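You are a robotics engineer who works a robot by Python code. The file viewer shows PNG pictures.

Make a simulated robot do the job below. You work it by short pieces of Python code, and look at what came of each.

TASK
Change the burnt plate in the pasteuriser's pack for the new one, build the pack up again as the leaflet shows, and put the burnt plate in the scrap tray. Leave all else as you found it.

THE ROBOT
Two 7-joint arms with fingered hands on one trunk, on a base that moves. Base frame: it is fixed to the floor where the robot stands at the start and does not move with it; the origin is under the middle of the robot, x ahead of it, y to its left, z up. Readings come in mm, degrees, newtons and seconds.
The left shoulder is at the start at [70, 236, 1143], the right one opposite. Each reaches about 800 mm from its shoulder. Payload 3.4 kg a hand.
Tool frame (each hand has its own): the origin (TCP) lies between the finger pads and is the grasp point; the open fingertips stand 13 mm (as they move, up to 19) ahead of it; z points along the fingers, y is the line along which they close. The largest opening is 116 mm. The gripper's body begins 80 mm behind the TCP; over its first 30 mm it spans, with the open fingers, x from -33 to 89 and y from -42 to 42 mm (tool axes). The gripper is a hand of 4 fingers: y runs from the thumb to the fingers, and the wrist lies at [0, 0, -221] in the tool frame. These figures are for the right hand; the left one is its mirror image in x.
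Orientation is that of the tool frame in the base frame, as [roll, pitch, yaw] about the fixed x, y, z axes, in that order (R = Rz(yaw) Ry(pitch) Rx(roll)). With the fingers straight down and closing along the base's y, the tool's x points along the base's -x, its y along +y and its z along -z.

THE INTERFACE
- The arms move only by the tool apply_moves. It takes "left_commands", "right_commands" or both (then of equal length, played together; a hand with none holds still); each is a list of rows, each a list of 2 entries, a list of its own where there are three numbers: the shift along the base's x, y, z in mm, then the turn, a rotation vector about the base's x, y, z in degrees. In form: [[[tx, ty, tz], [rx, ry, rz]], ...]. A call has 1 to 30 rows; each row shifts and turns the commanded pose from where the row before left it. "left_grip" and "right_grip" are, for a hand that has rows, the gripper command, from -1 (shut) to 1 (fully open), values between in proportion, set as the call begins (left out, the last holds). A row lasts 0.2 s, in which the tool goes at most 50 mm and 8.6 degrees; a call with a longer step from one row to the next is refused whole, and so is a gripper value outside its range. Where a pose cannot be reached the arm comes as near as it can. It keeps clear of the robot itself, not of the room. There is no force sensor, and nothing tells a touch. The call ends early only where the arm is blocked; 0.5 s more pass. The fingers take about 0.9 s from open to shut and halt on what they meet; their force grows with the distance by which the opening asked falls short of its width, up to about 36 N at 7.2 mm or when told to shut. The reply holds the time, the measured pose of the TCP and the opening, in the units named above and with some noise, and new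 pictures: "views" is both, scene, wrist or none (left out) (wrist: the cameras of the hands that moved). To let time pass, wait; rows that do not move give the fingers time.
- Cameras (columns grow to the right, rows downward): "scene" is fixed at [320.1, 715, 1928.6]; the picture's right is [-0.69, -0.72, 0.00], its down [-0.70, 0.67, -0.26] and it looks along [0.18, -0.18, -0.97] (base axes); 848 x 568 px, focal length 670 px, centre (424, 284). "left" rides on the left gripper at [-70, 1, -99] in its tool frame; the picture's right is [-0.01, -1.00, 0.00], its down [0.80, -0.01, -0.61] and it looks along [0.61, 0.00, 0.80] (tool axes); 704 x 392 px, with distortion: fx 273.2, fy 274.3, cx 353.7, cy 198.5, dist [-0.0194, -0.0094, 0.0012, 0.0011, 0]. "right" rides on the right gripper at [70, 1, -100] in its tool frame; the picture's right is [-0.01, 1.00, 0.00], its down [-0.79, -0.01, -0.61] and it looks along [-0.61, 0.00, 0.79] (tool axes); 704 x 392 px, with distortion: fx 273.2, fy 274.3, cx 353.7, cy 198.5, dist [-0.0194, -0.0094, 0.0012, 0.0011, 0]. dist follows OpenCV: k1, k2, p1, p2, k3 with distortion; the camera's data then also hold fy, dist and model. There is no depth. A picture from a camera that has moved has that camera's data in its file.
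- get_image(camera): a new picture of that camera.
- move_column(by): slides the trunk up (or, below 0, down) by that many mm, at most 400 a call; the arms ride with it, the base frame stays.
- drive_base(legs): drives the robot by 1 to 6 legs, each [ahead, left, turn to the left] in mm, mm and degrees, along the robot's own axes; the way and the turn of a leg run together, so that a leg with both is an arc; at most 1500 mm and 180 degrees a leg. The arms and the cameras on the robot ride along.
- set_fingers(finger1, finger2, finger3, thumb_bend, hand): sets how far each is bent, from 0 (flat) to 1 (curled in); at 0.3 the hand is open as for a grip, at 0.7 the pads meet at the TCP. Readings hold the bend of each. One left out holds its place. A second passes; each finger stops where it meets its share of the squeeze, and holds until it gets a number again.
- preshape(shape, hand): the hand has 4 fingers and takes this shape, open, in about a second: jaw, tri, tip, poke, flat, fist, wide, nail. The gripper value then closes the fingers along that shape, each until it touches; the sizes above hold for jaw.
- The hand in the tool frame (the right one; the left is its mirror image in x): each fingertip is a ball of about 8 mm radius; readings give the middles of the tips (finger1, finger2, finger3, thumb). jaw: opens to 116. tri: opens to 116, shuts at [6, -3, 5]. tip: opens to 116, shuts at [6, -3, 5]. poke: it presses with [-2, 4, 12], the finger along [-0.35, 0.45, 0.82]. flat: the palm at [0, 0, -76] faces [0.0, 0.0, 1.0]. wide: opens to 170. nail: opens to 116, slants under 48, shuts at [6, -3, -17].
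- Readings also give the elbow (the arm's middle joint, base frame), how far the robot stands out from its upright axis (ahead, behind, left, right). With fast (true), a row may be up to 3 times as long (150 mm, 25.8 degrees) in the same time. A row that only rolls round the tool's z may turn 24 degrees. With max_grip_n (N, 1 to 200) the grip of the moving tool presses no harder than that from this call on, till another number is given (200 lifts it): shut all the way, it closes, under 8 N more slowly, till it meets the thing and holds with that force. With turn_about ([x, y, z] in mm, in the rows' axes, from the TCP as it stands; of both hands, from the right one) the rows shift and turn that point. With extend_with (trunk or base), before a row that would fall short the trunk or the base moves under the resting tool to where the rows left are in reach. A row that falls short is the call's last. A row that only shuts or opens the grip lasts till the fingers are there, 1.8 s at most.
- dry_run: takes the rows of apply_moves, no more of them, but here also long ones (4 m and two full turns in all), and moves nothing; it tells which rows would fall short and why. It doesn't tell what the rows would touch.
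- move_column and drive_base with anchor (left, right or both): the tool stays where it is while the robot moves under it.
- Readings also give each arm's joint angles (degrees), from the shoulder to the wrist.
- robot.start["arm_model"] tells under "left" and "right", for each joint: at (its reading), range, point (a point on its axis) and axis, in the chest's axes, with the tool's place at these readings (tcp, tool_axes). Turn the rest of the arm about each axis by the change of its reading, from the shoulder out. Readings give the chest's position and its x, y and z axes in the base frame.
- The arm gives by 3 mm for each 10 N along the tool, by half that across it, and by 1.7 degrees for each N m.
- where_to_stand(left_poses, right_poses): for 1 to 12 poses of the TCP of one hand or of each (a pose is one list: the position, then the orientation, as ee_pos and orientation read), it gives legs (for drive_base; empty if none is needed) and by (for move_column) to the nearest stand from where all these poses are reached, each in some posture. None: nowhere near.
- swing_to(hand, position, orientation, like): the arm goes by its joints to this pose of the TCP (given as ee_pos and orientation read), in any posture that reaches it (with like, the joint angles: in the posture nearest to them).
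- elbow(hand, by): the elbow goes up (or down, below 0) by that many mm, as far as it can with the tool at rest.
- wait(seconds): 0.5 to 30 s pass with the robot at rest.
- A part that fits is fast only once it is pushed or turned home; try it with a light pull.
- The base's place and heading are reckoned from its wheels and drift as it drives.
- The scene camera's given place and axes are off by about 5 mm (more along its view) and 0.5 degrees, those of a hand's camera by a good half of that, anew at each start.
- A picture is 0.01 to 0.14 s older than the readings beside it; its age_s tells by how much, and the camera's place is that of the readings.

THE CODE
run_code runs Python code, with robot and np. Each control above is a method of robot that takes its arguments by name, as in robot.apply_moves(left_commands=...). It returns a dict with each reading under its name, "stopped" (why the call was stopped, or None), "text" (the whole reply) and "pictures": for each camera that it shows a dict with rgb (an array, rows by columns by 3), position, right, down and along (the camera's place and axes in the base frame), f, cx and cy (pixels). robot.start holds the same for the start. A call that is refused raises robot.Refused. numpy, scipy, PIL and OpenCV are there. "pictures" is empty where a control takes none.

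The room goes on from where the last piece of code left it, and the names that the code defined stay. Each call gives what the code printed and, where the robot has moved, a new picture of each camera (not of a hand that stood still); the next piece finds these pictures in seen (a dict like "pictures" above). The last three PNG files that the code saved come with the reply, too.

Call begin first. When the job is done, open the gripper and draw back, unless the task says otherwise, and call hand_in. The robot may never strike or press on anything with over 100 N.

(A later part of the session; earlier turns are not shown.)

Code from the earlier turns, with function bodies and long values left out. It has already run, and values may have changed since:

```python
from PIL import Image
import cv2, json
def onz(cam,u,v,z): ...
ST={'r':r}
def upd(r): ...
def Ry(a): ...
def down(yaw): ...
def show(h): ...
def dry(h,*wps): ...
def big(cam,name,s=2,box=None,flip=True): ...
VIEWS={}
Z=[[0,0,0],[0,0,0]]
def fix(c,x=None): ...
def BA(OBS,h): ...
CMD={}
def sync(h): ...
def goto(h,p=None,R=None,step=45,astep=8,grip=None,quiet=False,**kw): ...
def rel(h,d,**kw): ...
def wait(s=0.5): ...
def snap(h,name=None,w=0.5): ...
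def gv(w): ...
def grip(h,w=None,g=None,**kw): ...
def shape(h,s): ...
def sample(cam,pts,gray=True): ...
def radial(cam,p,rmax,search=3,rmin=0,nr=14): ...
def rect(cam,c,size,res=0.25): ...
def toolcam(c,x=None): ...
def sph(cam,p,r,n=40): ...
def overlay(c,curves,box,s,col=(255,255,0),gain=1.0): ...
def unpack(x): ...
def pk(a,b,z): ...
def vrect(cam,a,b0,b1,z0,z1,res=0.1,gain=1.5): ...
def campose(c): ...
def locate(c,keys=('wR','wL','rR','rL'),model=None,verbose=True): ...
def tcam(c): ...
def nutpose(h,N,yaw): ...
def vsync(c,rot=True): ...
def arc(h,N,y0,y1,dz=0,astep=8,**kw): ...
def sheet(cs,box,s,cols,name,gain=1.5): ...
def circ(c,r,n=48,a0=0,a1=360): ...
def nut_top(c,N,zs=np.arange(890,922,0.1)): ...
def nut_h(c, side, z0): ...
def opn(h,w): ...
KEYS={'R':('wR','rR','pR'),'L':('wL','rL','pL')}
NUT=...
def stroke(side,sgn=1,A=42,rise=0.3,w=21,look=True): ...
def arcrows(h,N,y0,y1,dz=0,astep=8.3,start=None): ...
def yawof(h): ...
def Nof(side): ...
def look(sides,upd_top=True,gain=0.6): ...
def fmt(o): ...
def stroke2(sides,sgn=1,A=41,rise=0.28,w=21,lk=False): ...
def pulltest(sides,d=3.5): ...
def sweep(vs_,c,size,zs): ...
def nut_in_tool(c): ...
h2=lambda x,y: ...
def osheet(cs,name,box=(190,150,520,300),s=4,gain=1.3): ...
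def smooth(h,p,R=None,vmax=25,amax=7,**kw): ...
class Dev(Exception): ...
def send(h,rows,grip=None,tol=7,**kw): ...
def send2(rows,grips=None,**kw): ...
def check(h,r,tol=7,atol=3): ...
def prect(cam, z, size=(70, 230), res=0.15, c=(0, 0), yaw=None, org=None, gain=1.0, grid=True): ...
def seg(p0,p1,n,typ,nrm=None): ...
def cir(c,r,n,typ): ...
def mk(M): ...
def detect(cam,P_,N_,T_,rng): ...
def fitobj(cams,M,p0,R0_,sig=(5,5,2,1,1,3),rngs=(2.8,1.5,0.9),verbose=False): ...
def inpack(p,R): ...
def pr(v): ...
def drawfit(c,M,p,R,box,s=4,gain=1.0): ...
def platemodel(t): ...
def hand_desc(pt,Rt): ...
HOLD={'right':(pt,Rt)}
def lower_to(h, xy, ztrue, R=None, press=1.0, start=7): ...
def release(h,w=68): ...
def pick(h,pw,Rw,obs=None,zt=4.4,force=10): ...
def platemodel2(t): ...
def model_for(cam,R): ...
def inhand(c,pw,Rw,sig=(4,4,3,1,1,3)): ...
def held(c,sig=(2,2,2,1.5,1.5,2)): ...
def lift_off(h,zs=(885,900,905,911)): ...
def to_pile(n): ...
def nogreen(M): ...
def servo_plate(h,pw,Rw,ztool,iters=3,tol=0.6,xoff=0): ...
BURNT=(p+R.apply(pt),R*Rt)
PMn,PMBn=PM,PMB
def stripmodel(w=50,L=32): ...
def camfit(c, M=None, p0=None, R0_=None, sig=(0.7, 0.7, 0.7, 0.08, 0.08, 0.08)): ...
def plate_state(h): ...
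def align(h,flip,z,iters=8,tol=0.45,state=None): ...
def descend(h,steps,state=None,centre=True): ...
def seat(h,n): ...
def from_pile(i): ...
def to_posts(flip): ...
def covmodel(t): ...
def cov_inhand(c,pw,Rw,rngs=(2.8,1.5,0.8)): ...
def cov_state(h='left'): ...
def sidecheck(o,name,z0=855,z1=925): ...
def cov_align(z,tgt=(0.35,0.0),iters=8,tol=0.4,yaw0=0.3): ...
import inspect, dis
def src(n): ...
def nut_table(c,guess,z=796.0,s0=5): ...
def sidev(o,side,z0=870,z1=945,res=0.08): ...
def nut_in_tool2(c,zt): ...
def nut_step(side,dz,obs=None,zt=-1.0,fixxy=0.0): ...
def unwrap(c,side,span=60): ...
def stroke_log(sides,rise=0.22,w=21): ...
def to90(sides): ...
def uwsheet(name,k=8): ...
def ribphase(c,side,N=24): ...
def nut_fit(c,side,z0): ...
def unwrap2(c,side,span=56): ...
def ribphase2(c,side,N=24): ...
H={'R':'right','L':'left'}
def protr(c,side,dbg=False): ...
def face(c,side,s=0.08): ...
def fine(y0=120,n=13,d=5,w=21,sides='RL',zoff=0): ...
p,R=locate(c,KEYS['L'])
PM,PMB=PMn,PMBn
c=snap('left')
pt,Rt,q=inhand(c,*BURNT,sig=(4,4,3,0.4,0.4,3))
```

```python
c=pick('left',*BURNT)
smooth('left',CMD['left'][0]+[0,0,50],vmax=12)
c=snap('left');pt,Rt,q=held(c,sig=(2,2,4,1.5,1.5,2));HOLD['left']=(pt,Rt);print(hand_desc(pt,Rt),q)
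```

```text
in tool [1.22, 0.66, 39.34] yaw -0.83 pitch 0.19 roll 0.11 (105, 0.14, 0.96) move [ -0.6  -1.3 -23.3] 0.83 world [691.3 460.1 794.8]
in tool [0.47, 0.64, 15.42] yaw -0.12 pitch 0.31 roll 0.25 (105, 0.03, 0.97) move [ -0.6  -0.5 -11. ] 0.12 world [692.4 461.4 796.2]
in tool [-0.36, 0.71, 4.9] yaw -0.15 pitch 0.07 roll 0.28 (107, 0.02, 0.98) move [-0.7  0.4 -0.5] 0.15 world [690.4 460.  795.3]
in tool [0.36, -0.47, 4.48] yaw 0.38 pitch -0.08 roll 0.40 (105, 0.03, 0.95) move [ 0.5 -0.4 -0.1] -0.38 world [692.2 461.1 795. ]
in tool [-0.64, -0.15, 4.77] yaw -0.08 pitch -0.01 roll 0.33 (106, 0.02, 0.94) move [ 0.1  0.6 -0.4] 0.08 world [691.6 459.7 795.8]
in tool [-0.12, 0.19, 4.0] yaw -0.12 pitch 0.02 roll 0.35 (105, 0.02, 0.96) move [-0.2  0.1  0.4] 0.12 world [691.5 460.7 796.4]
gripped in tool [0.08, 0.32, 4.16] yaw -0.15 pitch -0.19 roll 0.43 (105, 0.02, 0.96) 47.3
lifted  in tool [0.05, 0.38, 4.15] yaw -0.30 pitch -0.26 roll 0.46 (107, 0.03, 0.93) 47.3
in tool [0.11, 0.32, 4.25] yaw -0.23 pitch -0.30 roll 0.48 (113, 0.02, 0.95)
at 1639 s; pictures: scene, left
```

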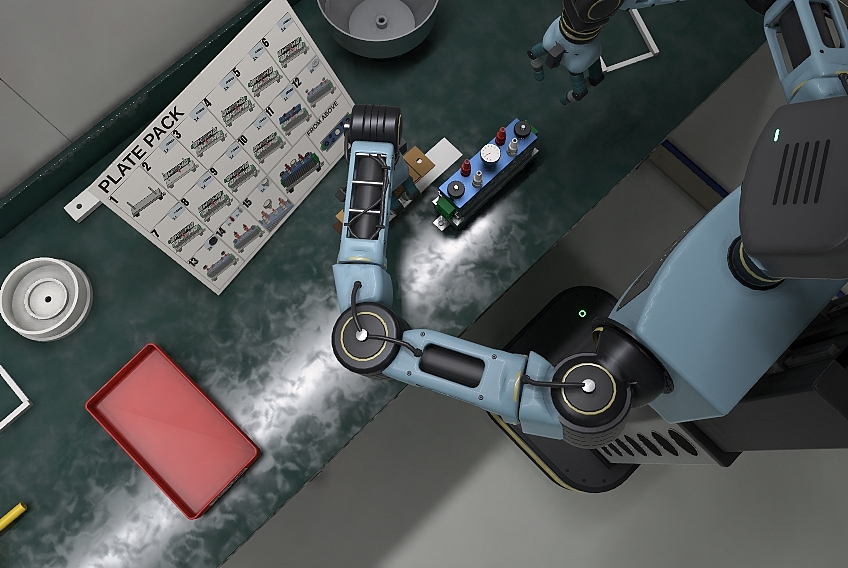

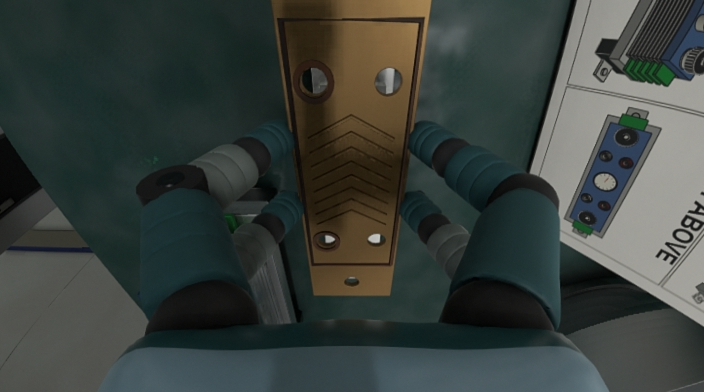

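```python
sc=seen['scene'];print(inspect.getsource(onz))
for z in (780,805):
    print(z,[onz(sc,uv,z).round(0) for uv in [(151,343),(85,406),(192,520),(262,454)]])
big(sc,'a.png',4,box=(60,320,290,540),flip=False)
r=dry('left',([640,560,900],down(90)),([580,640,920],down(90)),([580,640,920],down(180)))
r=dry('left',([640,560,900],down(90)),([580,640,920],down(90)),([580,640,920],down(0)))
r=dry('right',([480,40,1000],down(90)))
for yaw in (0,180):
    e=down(yaw).as_euler('xyz',degrees=True).tolist()
    print(robot.where_to_stand(left_poses=[[650,985,900]+e,[650,985,795]+e])['text'])
```

```text
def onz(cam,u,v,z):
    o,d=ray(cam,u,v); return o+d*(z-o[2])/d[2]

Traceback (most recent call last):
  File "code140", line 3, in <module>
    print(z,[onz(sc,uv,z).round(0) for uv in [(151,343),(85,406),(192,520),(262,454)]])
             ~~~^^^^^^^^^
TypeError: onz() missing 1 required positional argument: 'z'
at 1639 s; pictures: none, as the robot has not moved
```

```python
sc=dict(robot.get_image(camera='scene')['pictures']['scene'])
for z in (780,805):
    print(z,[onz(sc,*uv,z).round(0) for uv in [(151,343),(85,406),(192,520),(262,454)]])
big(sc,'a.png',4,box=(60,320,290,540),flip=False)
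r=dry('left',([640,560,900],down(90)),([580,640,920],down(90)),([580,640,920],down(180)))
r=dry('left',([640,560,900],down(90)),([580,640,920],down(90)),([580,640,920],down(0)))
r=dry('right',([480,40,1000],down(90)))
for yaw in (0,180):
    e=down(yaw).as_euler('xyz',degrees=True).tolist()
    print(robot.where_to_stand(left_poses=[[650,985,900]+e,[650,985,795]+e])['text'])
```

```text
780 [array([790., 921., 780.]), array([ 781., 1068.,  780.]), array([ 513., 1051.,  780.]), array([514., 902., 780.])]
805 [array([780., 916., 805.]), array([ 771., 1060.,  805.]), array([ 509., 1044.,  805.]), array([510., 898., 805.])]
every row is in reach
left fingertips at the last pose, as now bent (base frame): [[561.0, 608.0, 916.0], [599.0, 608.0, 916.0], [599.0, 671.0, 916.0], [561.0, 671.0, 916.0]]
left hand would fall short: row 3 (row 3: joint 7 at its end (1 is at the shoulder); short by 2.0 mm and 60.0 degrees; another posture of the arm reaches the last pose; with extend_with the robot looks for a place from which the rows are in reach)
left fingertips at the last pose, as now bent (base frame): [[599.0, 672.0, 916.0], [561.0, 672.0, 916.0], [561.0, 609.0, 916.0], [599.0, 609.0, 916.0]]
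every row is in reach
right fingertips at the last pose, as now bent (base frame): [[451.0, 21.0, 994.0], [451.0, 59.0, 994.0], [508.0, 59.0, 994.0], [509.0, 21.0, 994.0]]
legs: [[150.0, 150.0, 0.0]]
by: 0.0
legs: [[150.0, 150.0, 0.0]]
by: 0.0
at 1639 s; pictures: scene, a.png
```

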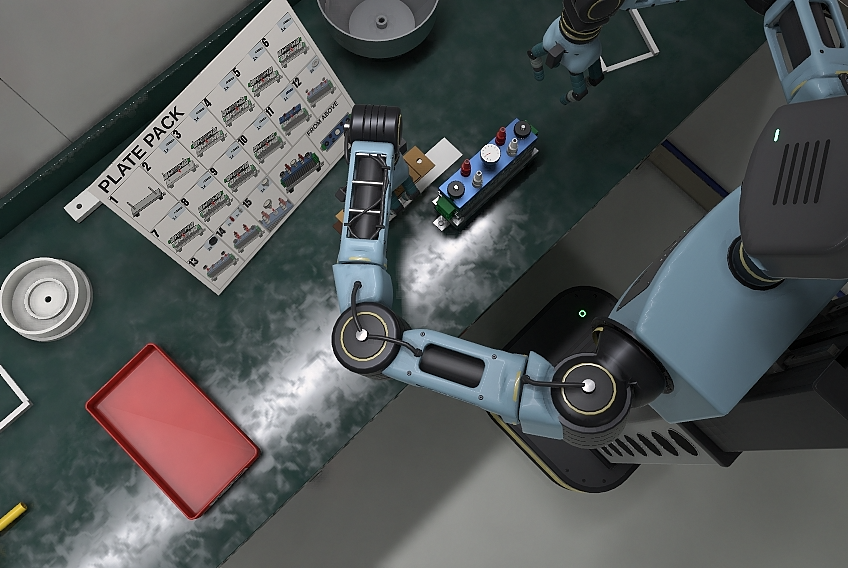

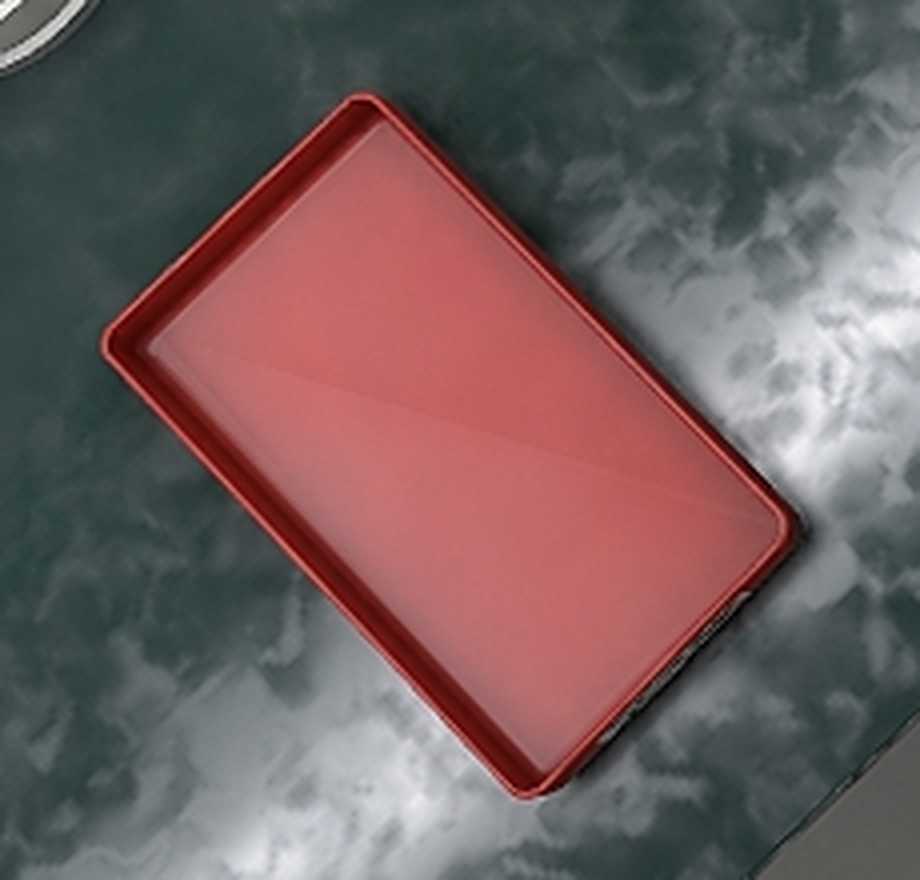

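```python
smooth('left',[660,520,900],down(90),vmax=20)
smooth('left',[580,660,920],down(90),vmax=25)
smooth('left',[580,660,920],down(180),amax=6)
smooth('right',[480,40,1000],down(90),vmax=35)
c=snap('left');pt,Rt,q=held(c,sig=(2,2,4,1.5,1.5,2));HOLD['left']=(pt,Rt);print(hand_desc(pt,Rt),q)
r=upd(robot.drive_base(legs=[[0,300,0]]))
print(r['stopped'],r['robot x, y, heading']);wait(0.5);sync('left');sync('right');show('left');show('right')
```

```text
in tool [-0.1, 0.22, 4.04] yaw -0.06 pitch -0.16 roll 0.59 (106, 0.02, 0.99)
None [160.4, 593.3, 0.1]
left pos [579.9, 951.6, 919.6] ori [-179.9, 0.2, -0.9] w 47.3 J [73.5, 78.1, -71.9, 112.1, 87.6, -93.2, -57.8] t 1654.3 stopped None
right pos [477.0, 331.8, 1001.5] ori [-179.8, 0.1, -91.0] w 41.2 J [82.8, 80.9, -63.6, 138.7, 103.9, -103.1, -119.6] t 1654.3 stopped None
at 1654 s; pictures: scene, right, left
```

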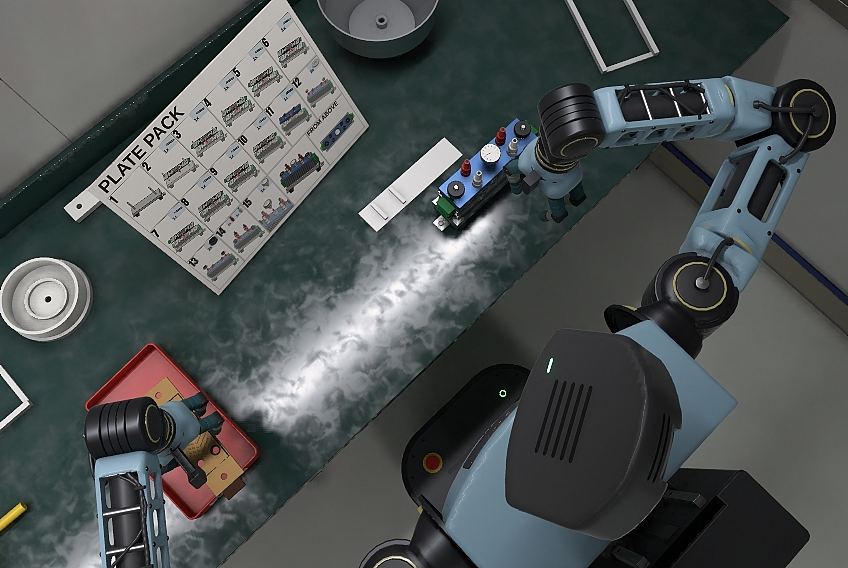

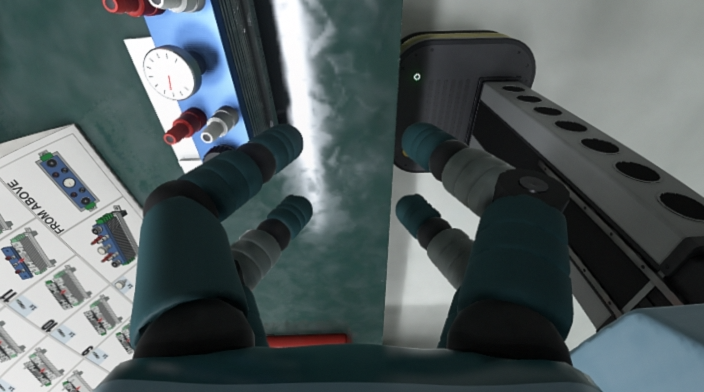

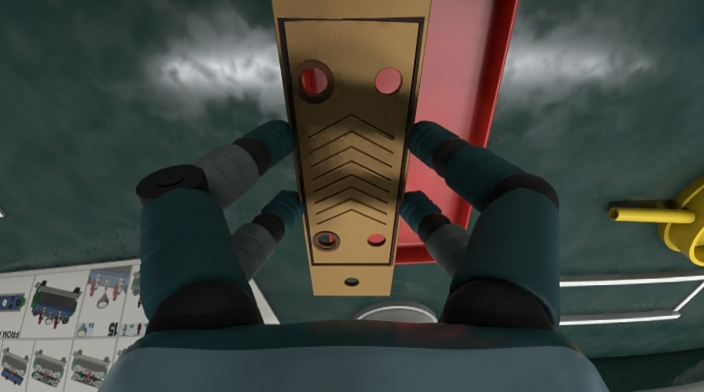

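```python
smooth('left',[510,975,930],down(180),vmax=20)
c1=snap('left','tray1')
smooth('left',[645,980,900],down(183),vmax=20)
c2=snap('left','tray2')
def topview(c,z,cen,size,res=0.4):
    gx=np.arange(size[0]/2,-size[0]/2,-res)+cen[0];gy=np.arange(size[1]/2,-size[1]/2,-res)+cen[1]
    X,Y=np.meshgrid(gx,gy,indexing='ij');im=np.clip(sample(c,np.stack([X,Y,np.full_like(X,z)],-1)),0,255).astype(np.uint8).copy()
    for y in range(int(gy[-1]//20+1)*20,int(gy[0]),20):
        u=int((gy[0]-y)/res);cv2.line(im,(u,0),(u,12),(255,255,0),1);cv2.putText(im,str(y),(u-16,25),0,0.38,(255,255,0))
    for x in range(int(gx[-1]//20+1)*20,int(gx[0]),20):
        v=int((gx[0]-x)/res);cv2.line(im,(0,v),(12,v),(255,255,0),1);cv2.putText(im,str(x),(14,v+4),0,0.38,(255,255,0))
    return im
Image.fromarray(np.hstack([topview(fix(c1),808,(645,980),(340,200)),topview(fix(c2),808,(645,980),(340,200)),topview(sc,808,(645,980),(340,200))])).save('t.png')
big(c1,'a.png',2)
```

```text
at 1660 s; pictures: scene, left, t.png, a.png
```

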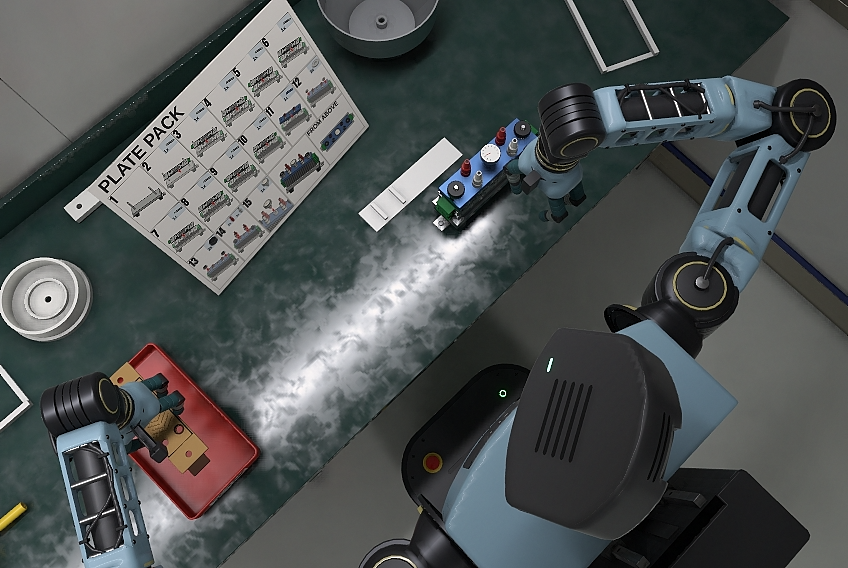

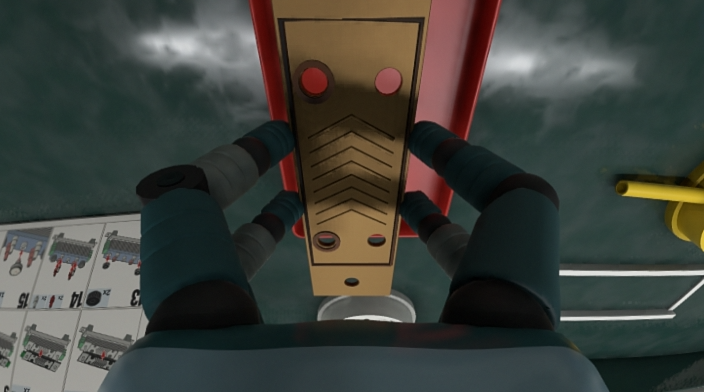

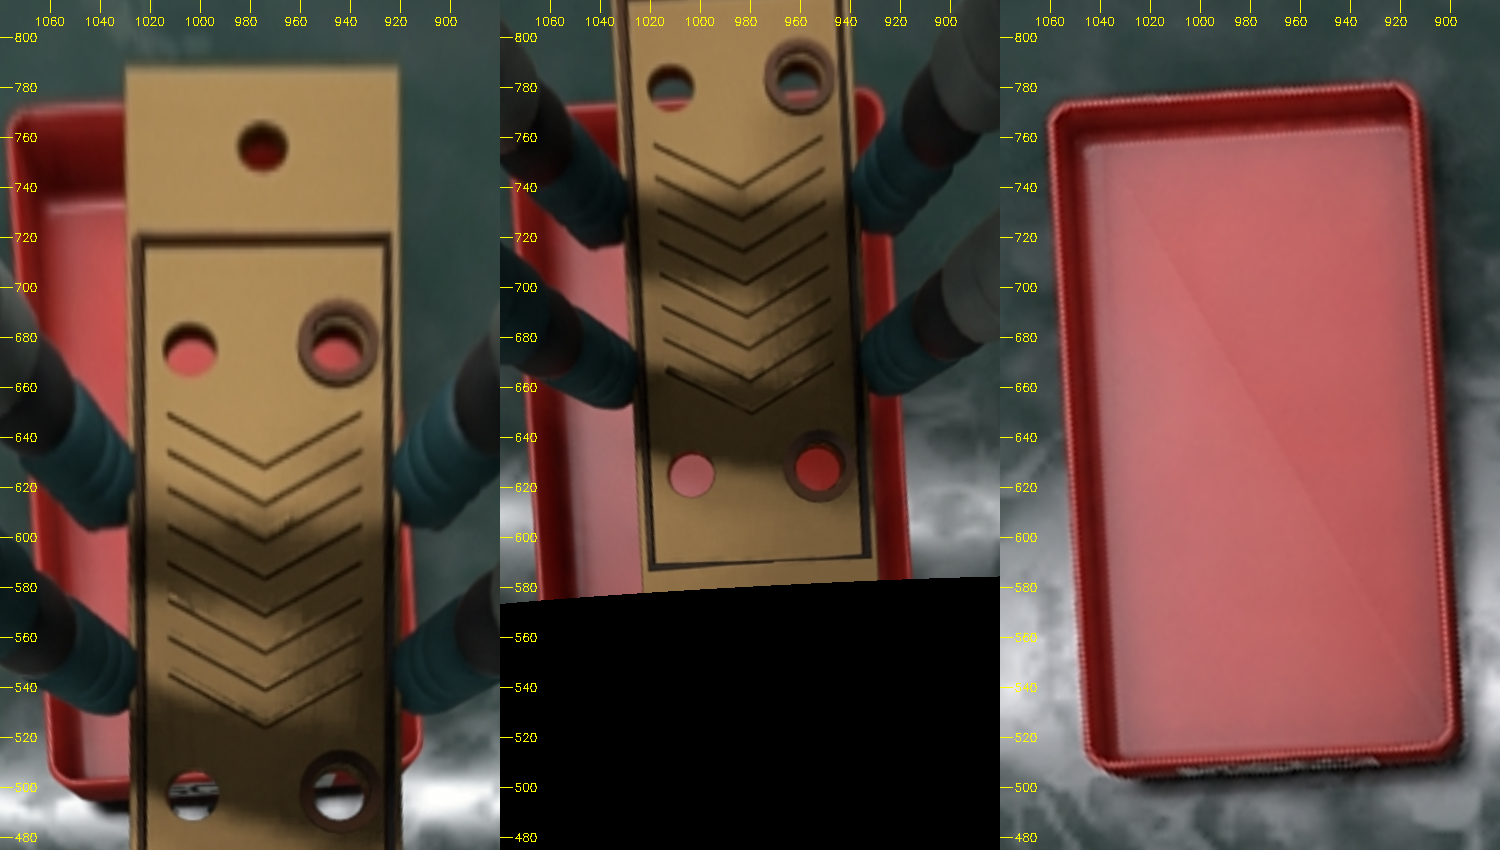

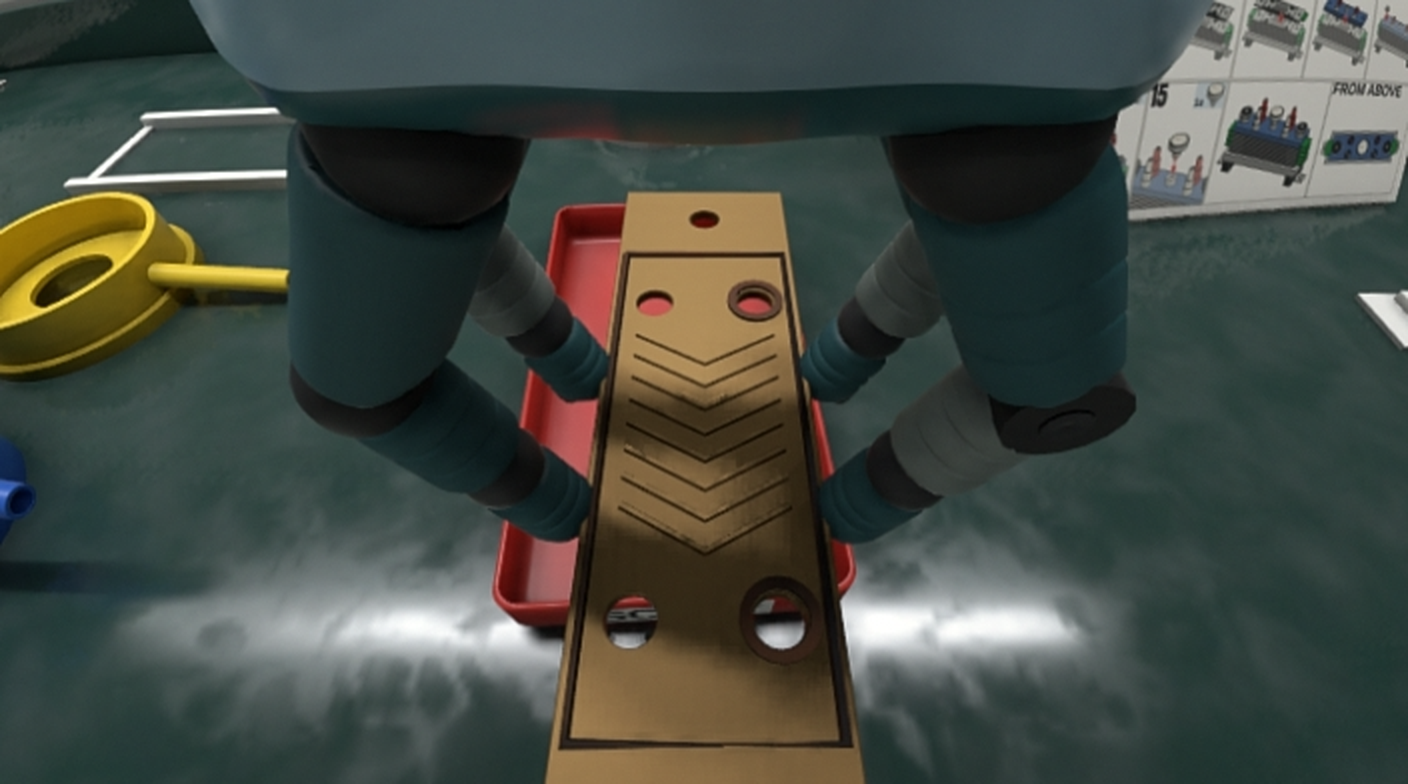

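```python
smooth('left',[648,994,880],down(183.4),vmax=15)
smooth('left',[648,994,826],vmax=15)
c=snap('left');p,R=campose(c);print(p,CMD['left'][0],ST['r']['left_ee_pos'],ST['r']['left_orientation'])
pt,Rt,q=held(c);print(hand_desc(pt,Rt),q)
s2=dict(robot.get_image(camera='scene')['pictures']['scene'])
Image.fromarray(np.hstack([topview(fix(c),808,(645,990),(340,200)),topview(s2,815,(645,980),(340,200))])).save('t.png')
```

```text
[649.4 993.7 826.4] [648. 994. 826.] [648.1, 993.3, 827.0] [-179.8, 0.0, 3.3]
in tool [-0.17, 0.29, 3.86] yaw -0.16 pitch -0.21 roll 0.24 (121, 0.02, 0.97)
at 1663 s; pictures: scene, left, t.png
```

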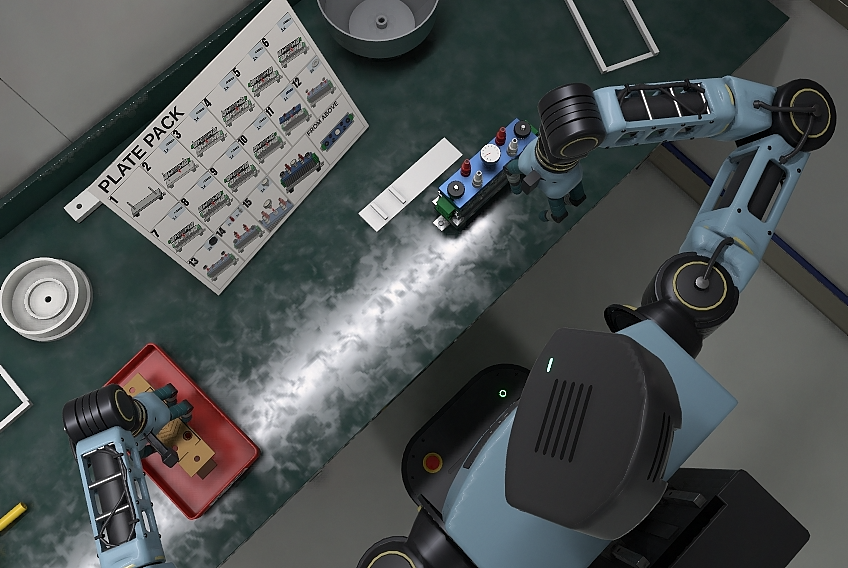

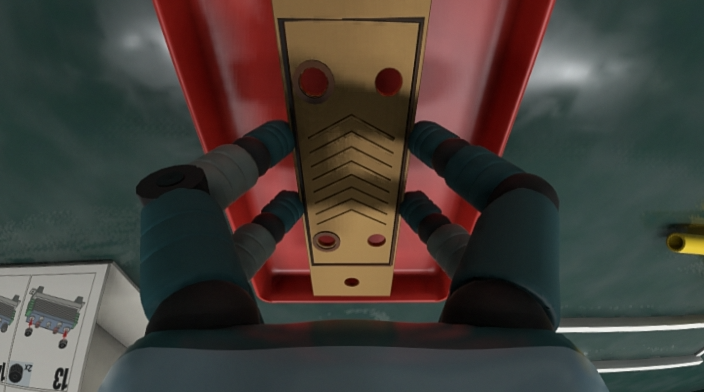

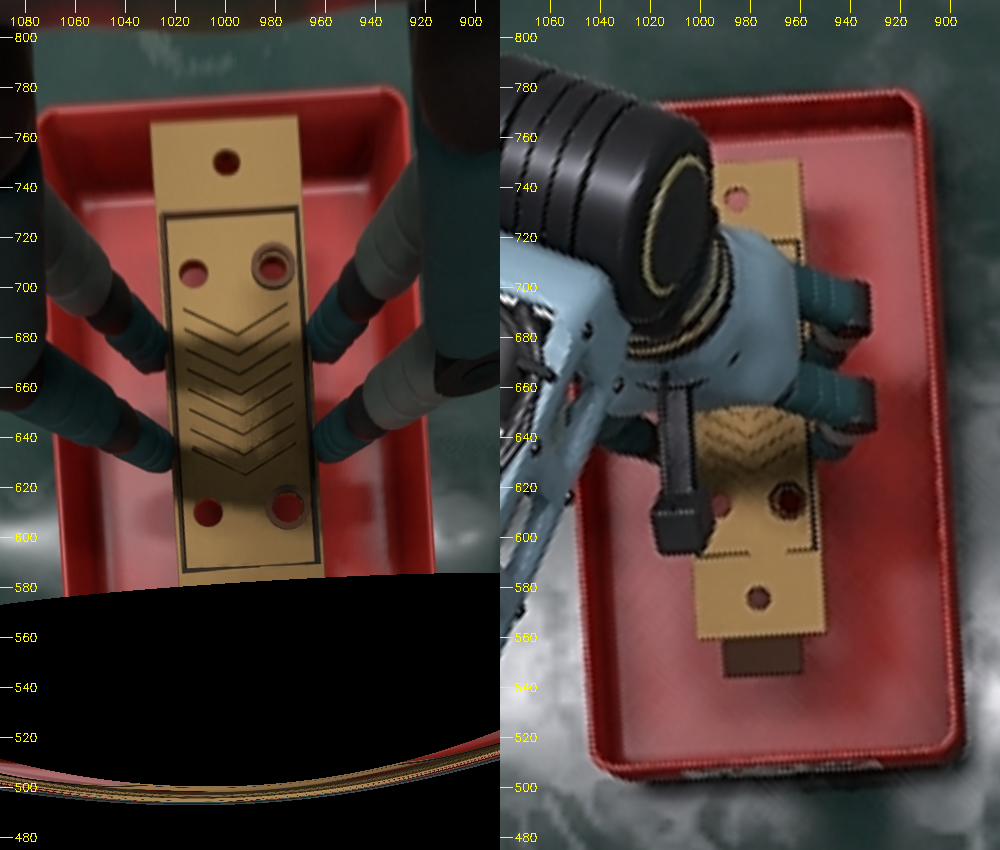

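```python
c=lower_to('left',[645,994],797.5,press=0,start=8)
for i in range(2):
    rel('left',[0,0,-1],step=1,quiet=True);c=snap('left');print(CMD['left'][0],campose(c)[0],ST['r']['left_ee_pos'],ST['r']['left_fingertips'])
pt,Rt,q=held(c);print(hand_desc(pt,Rt),q)
big(c,'a.png',2,flip=False)
```

```text
above: true [645.  992.8 805.2] err [-0.  -1.2 -0.3]
down: true [645.6 994.3 798.5] cmd [645.  994.  797.5]
[645.  994.  796.5] [645.8 993.9 798. ] [644.9, 993.0, 798.1] [[-19.1, 32.2, 3.2], [18.7, 30.8, 4.5], [19.0, -30.9, 4.6], [-18.5, -31.2, 4.0]]
[645.  994.  795.5] [646.1 993.5 797.7] [645.0, 992.6, 798.0] [[-18.9, 30.9, 4.0], [18.7, 30.8, 4.5], [19.0, -30.9, 4.6], [-18.5, -31.2, 4.0]]
in tool [-0.27, 0.16, 3.64] yaw -0.15 pitch -0.10 roll 0.24 (120, 0.03, 0.97)
at 1668 s; pictures: scene, left, a.png
```

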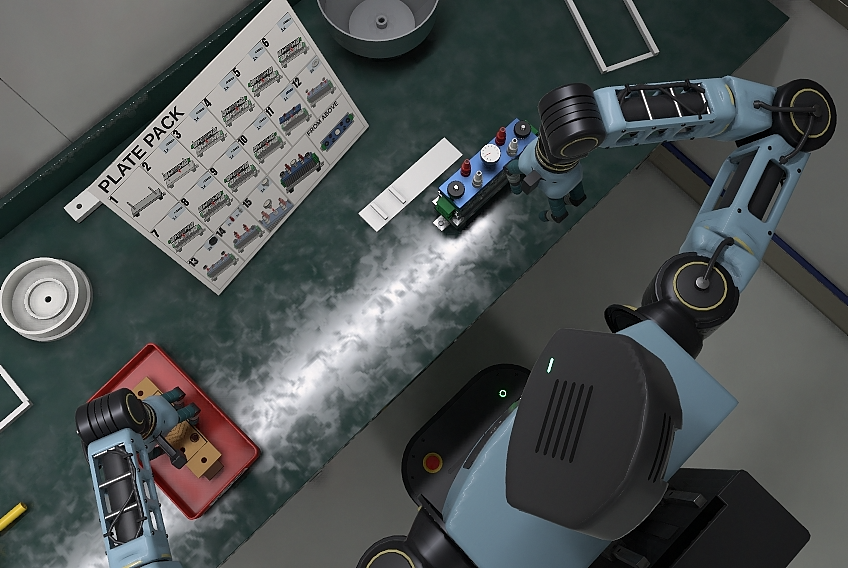

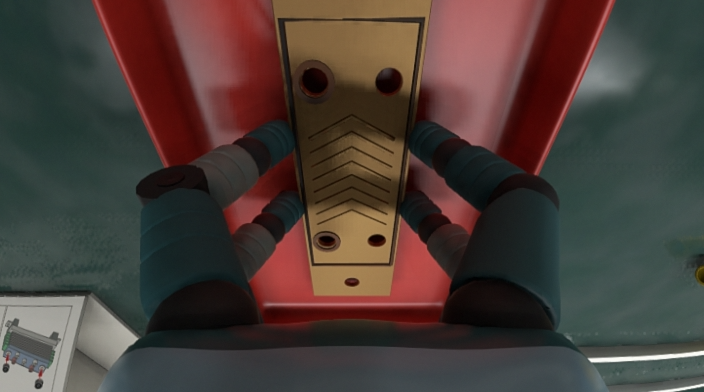

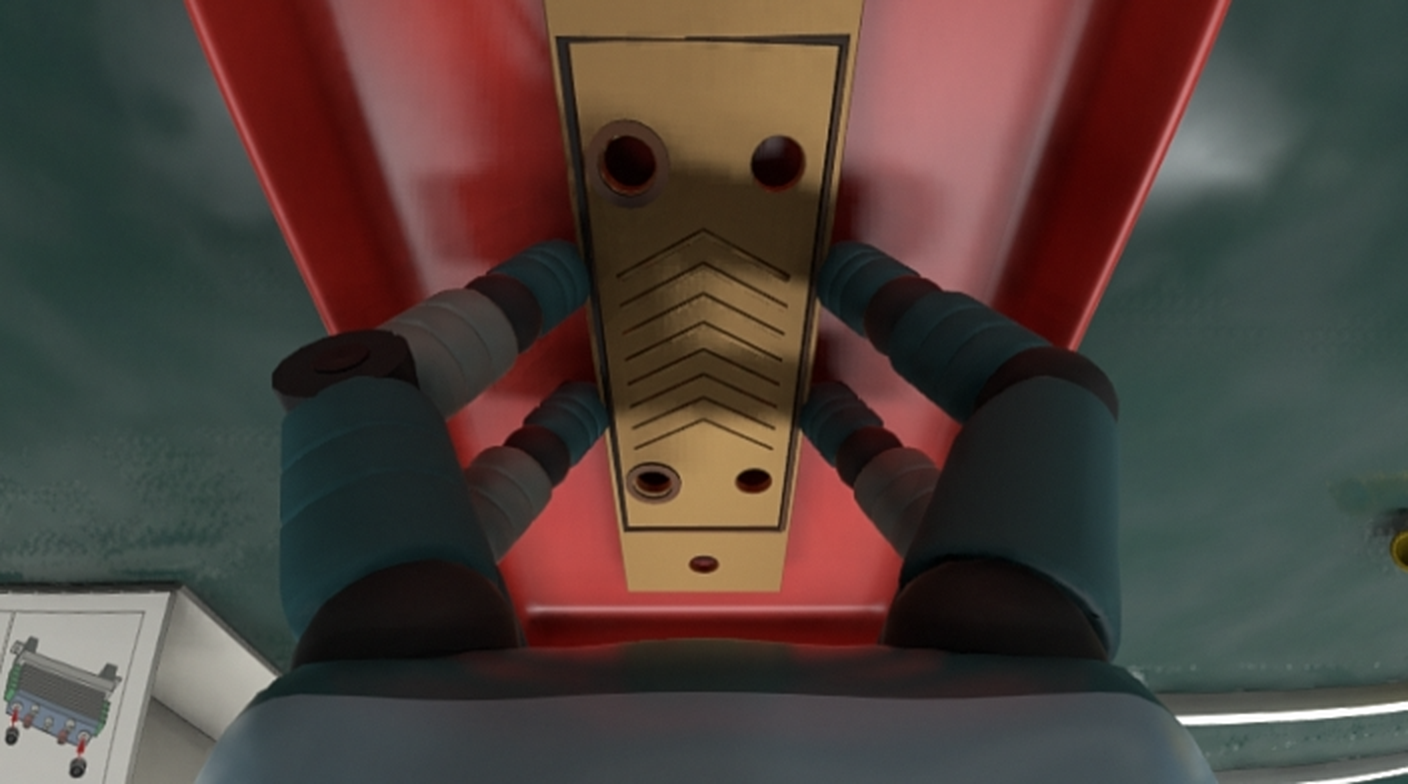

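```python
rel('left',[0,0,2.2],step=1.2,quiet=True)
send('left',[Z],gv(50));send('left',[Z],gv(55));send('left',[Z],gv(64));wait(0.5)
c1=snap('left');print(ST['r']['left_fingertips'])
rel('left',[0,0,15],step=4,quiet=True)
smooth('left',[645,994,900],vmax=20)
send('left',[Z],1.0,max_grip_n=200)
smooth('left',[470,985,900],down(180),vmax=25)
c2=snap('left','tray_done')
big(c1,'a.png',1.5,flip=False);big(c2,'b.png',2)
```

```text
[[-18.9, 40.1, 5.4], [18.6, 39.7, 5.4], [19.3, -39.9, 4.4], [-18.1, -40.1, 4.3]]
at 1679 s; pictures: scene, left, a.png, b.png
```

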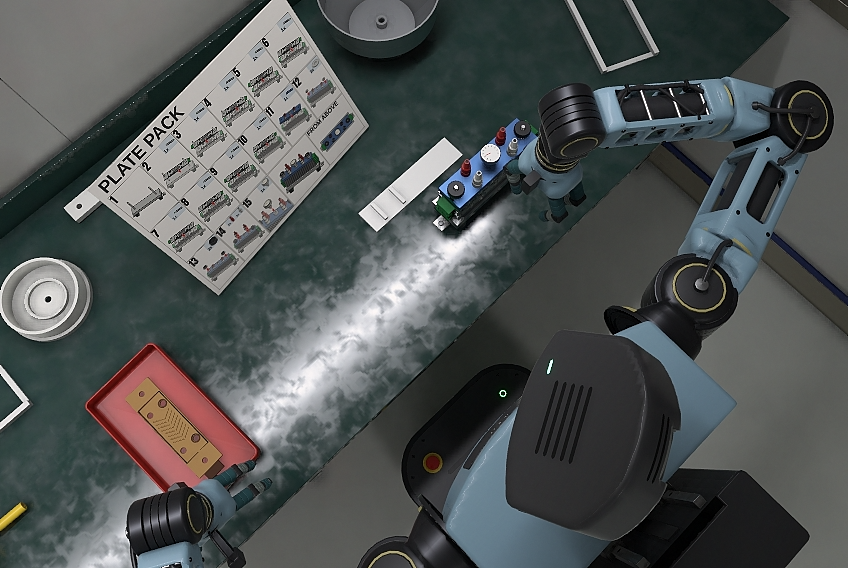

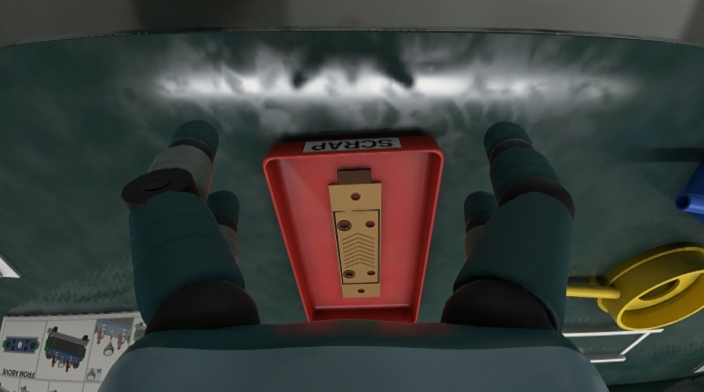

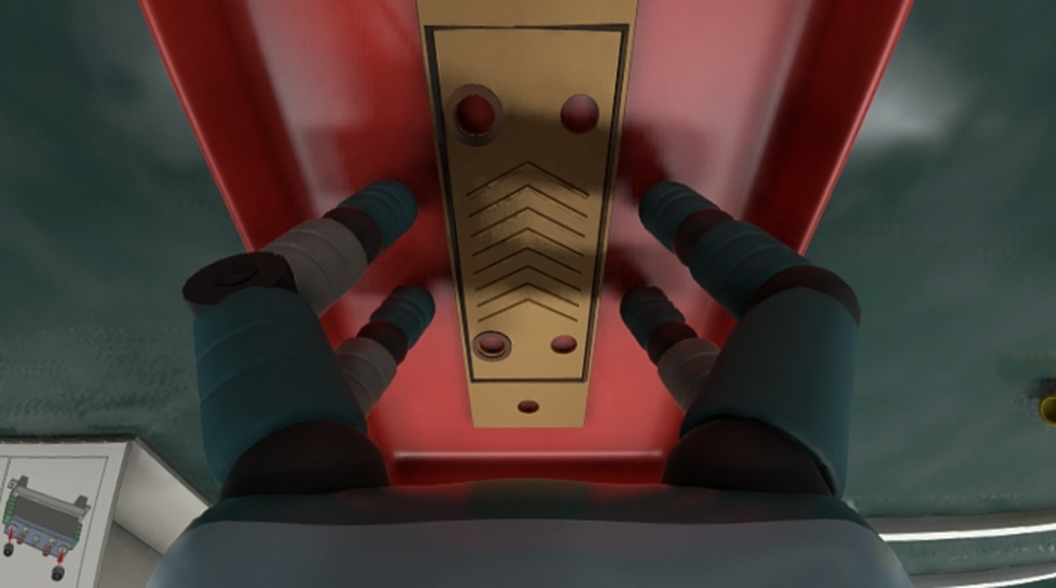

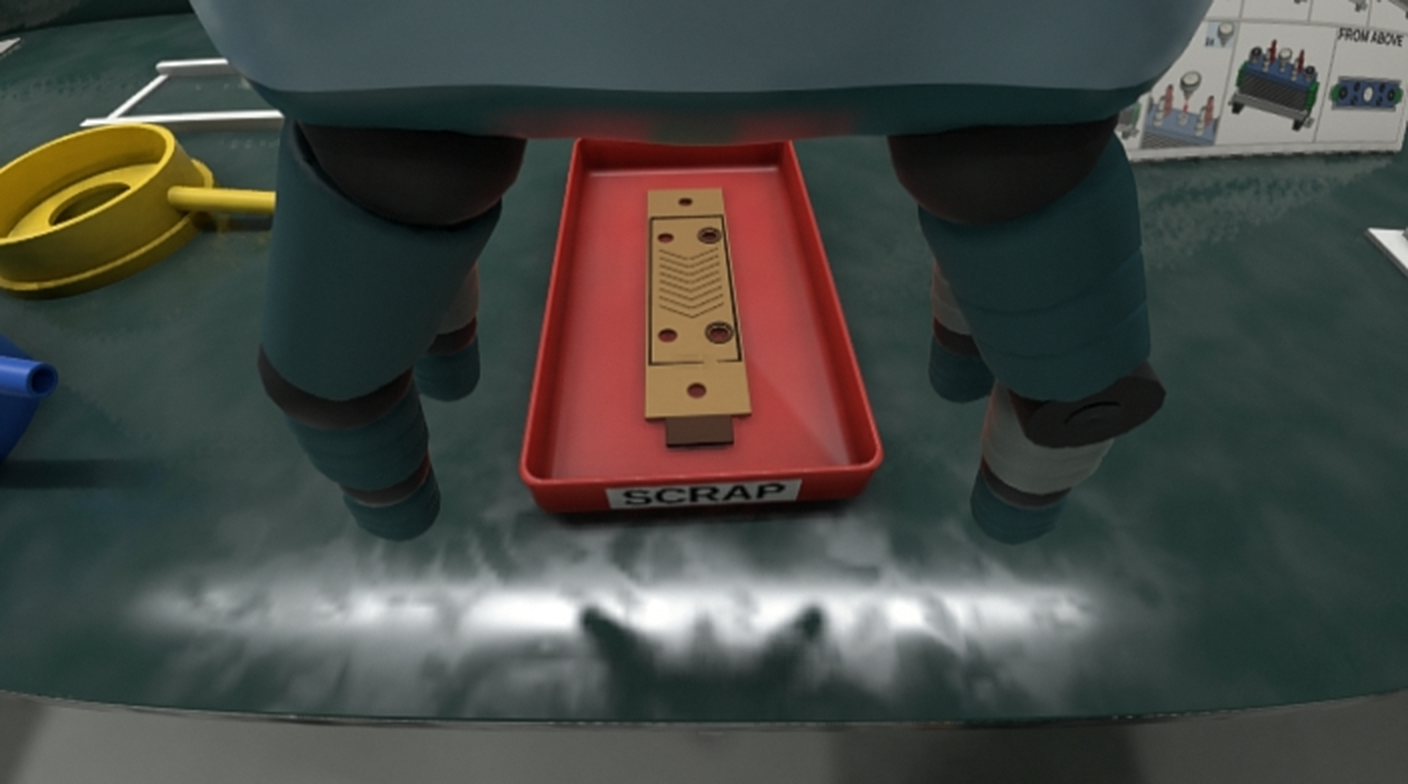

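```python
smooth('left',[450,900,1000],vmax=35)
show('right')
r=dry('right',([450,317,960],down(0)),([475,317,900],Ry(-27)*down(0)))
s0=robot.start['pictures']['scene']['rgb'] if 'pictures' in robot.start else robot.start['scene']['rgb']
s1=robot.get_image(camera='scene')['pictures']['scene']['rgb']
Image.fromarray(np.vstack([s0,s1])).save('cmp.png')
```

```text
right pos [476.9, 331.5, 1001.4] ori [-179.8, 0.2, -91.0] w 41.2 J [83.2, 80.5, -63.3, 138.3, 104.4, -103.7, -119.5] t 1681.1 stopped None
right hand would fall short: row 1, 2 (row 1: joint 4 at its end (1 is at the shoulder); short by 12.0 mm and 19.0 degrees; the last pose is in reach with the trunk moved by 150.0 mm; with extend_with the robot looks for a place from which the rows are in reach)
right fingertips at the last pose, as now bent (base frame): [[460.0, 346.0, 886.0], [494.0, 346.0, 904.0], [494.0, 289.0, 904.0], [460.0, 288.0, 886.0]]
at 1681 s; pictures: scene, left, cmp.png
```

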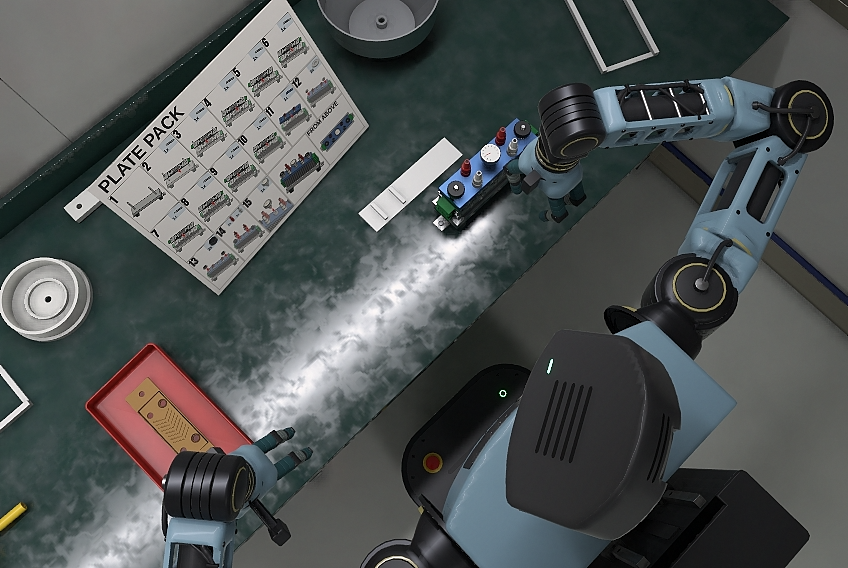

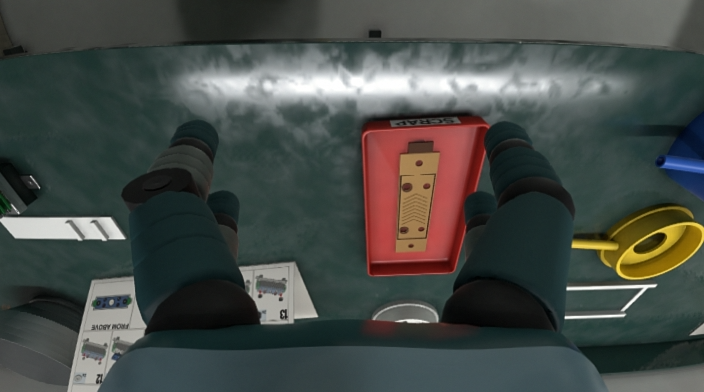

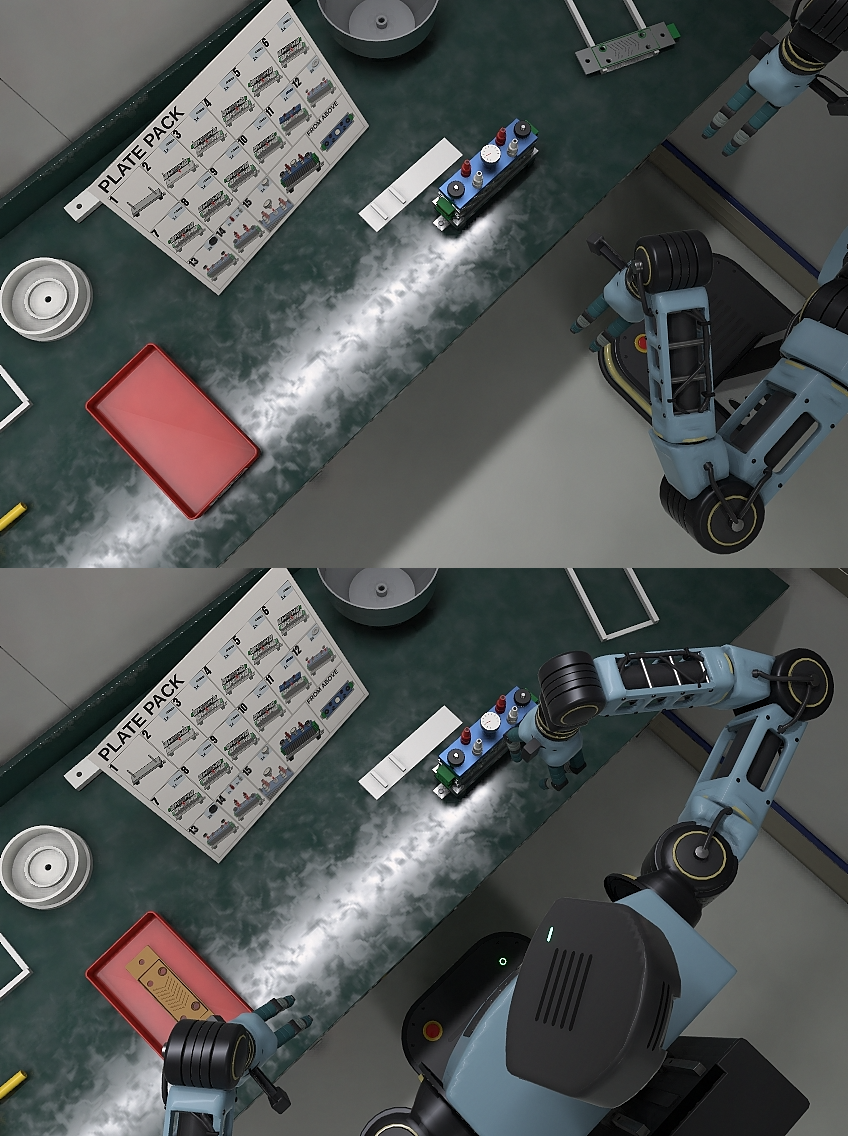

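```python
r=upd(robot.drive_base(legs=[[-150,0,0]]))
print(r['stopped'],r['robot x, y, heading']);wait(0.5);sync('left');sync('right');show('left');show('right')
r=dry('right',([430,317,980],down(90)),([440,317,960],down(0)),([475,317,900],Ry(-27)*down(0)))
```

```text
None [8.0, 587.9, 0.6]
left pos [300.3, 899.9, 1001.0] ori [179.8, 0.0, 0.2] w 115.9 J [74.3, 94.6, -53.9, 141.4, 107.0, -101.3, -41.4] t 1683.4 stopped None
right pos [330.1, 331.4, 1002.0] ori [-179.8, 0.3, -90.7] w 41.2 J [83.2, 80.6, -63.2, 138.3, 104.5, -103.7, -119.5] t 1683.4 stopped None
every row is in reach
right fingertips at the last pose, as now bent (base frame): [[461.0, 347.0, 886.0], [494.0, 347.0, 903.0], [494.0, 290.0, 903.0], [461.0, 289.0, 886.0]]
at 1683 s; pictures: scene, right, left
```

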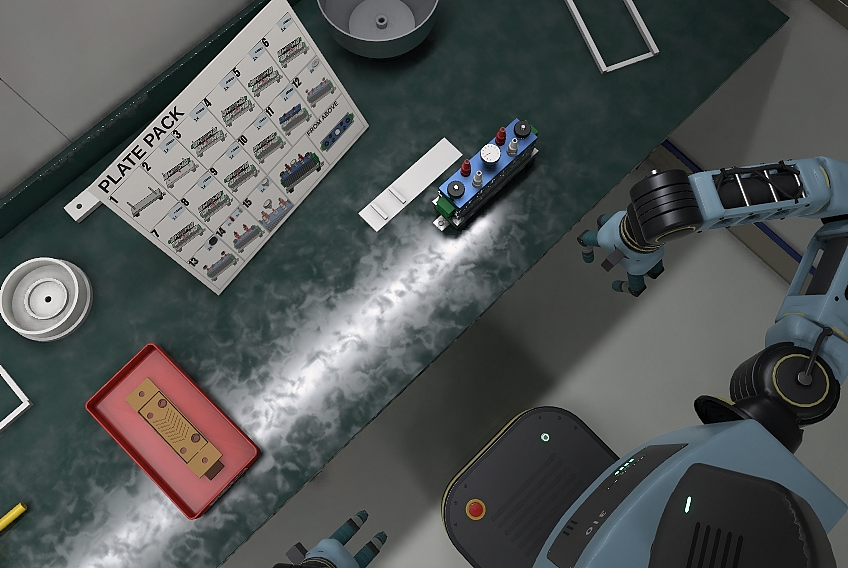

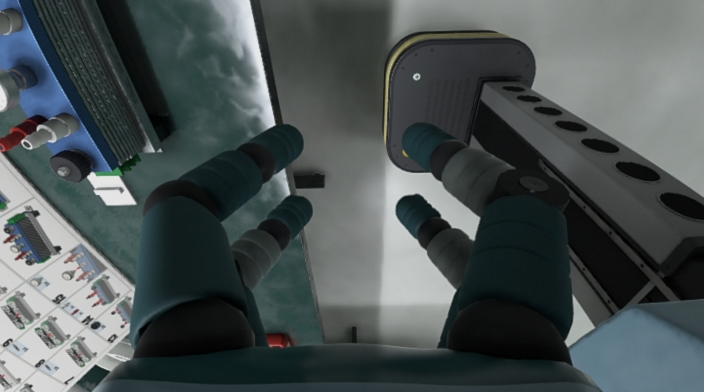

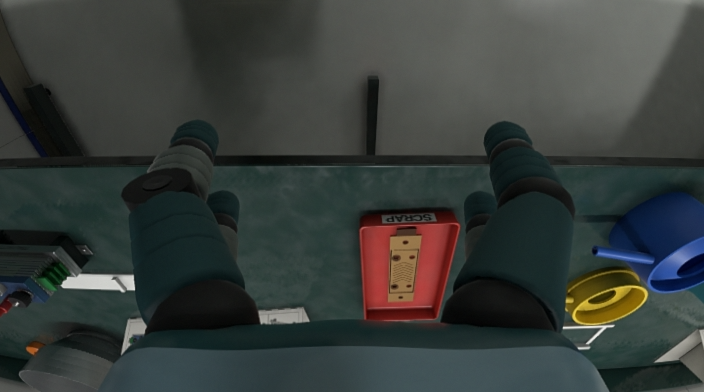

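```python
smooth('right',[430,317,980],down(90),vmax=30)
smooth('right',[440,317,960],down(0),vmax=30)
shape('right','wide')
smooth('right',[475,317,895],Ry(-27)*down(0),vmax=25)
o=snap('right','final_obs')
osheet([o],'b.png',box=(190,130,520,300))
print([k for k in VIEWS if k[0] in 'fr'])
```

```text
['f1', 'f2', 'r1', 'r2', 'r3', 'r4', 'ft_right116', 'ft_right50', 'ft_right4', 'ft_left116', 'ft_left50', 'ft_left4', 'final_obs']
at 1693 s; pictures: scene, right, b.png
```

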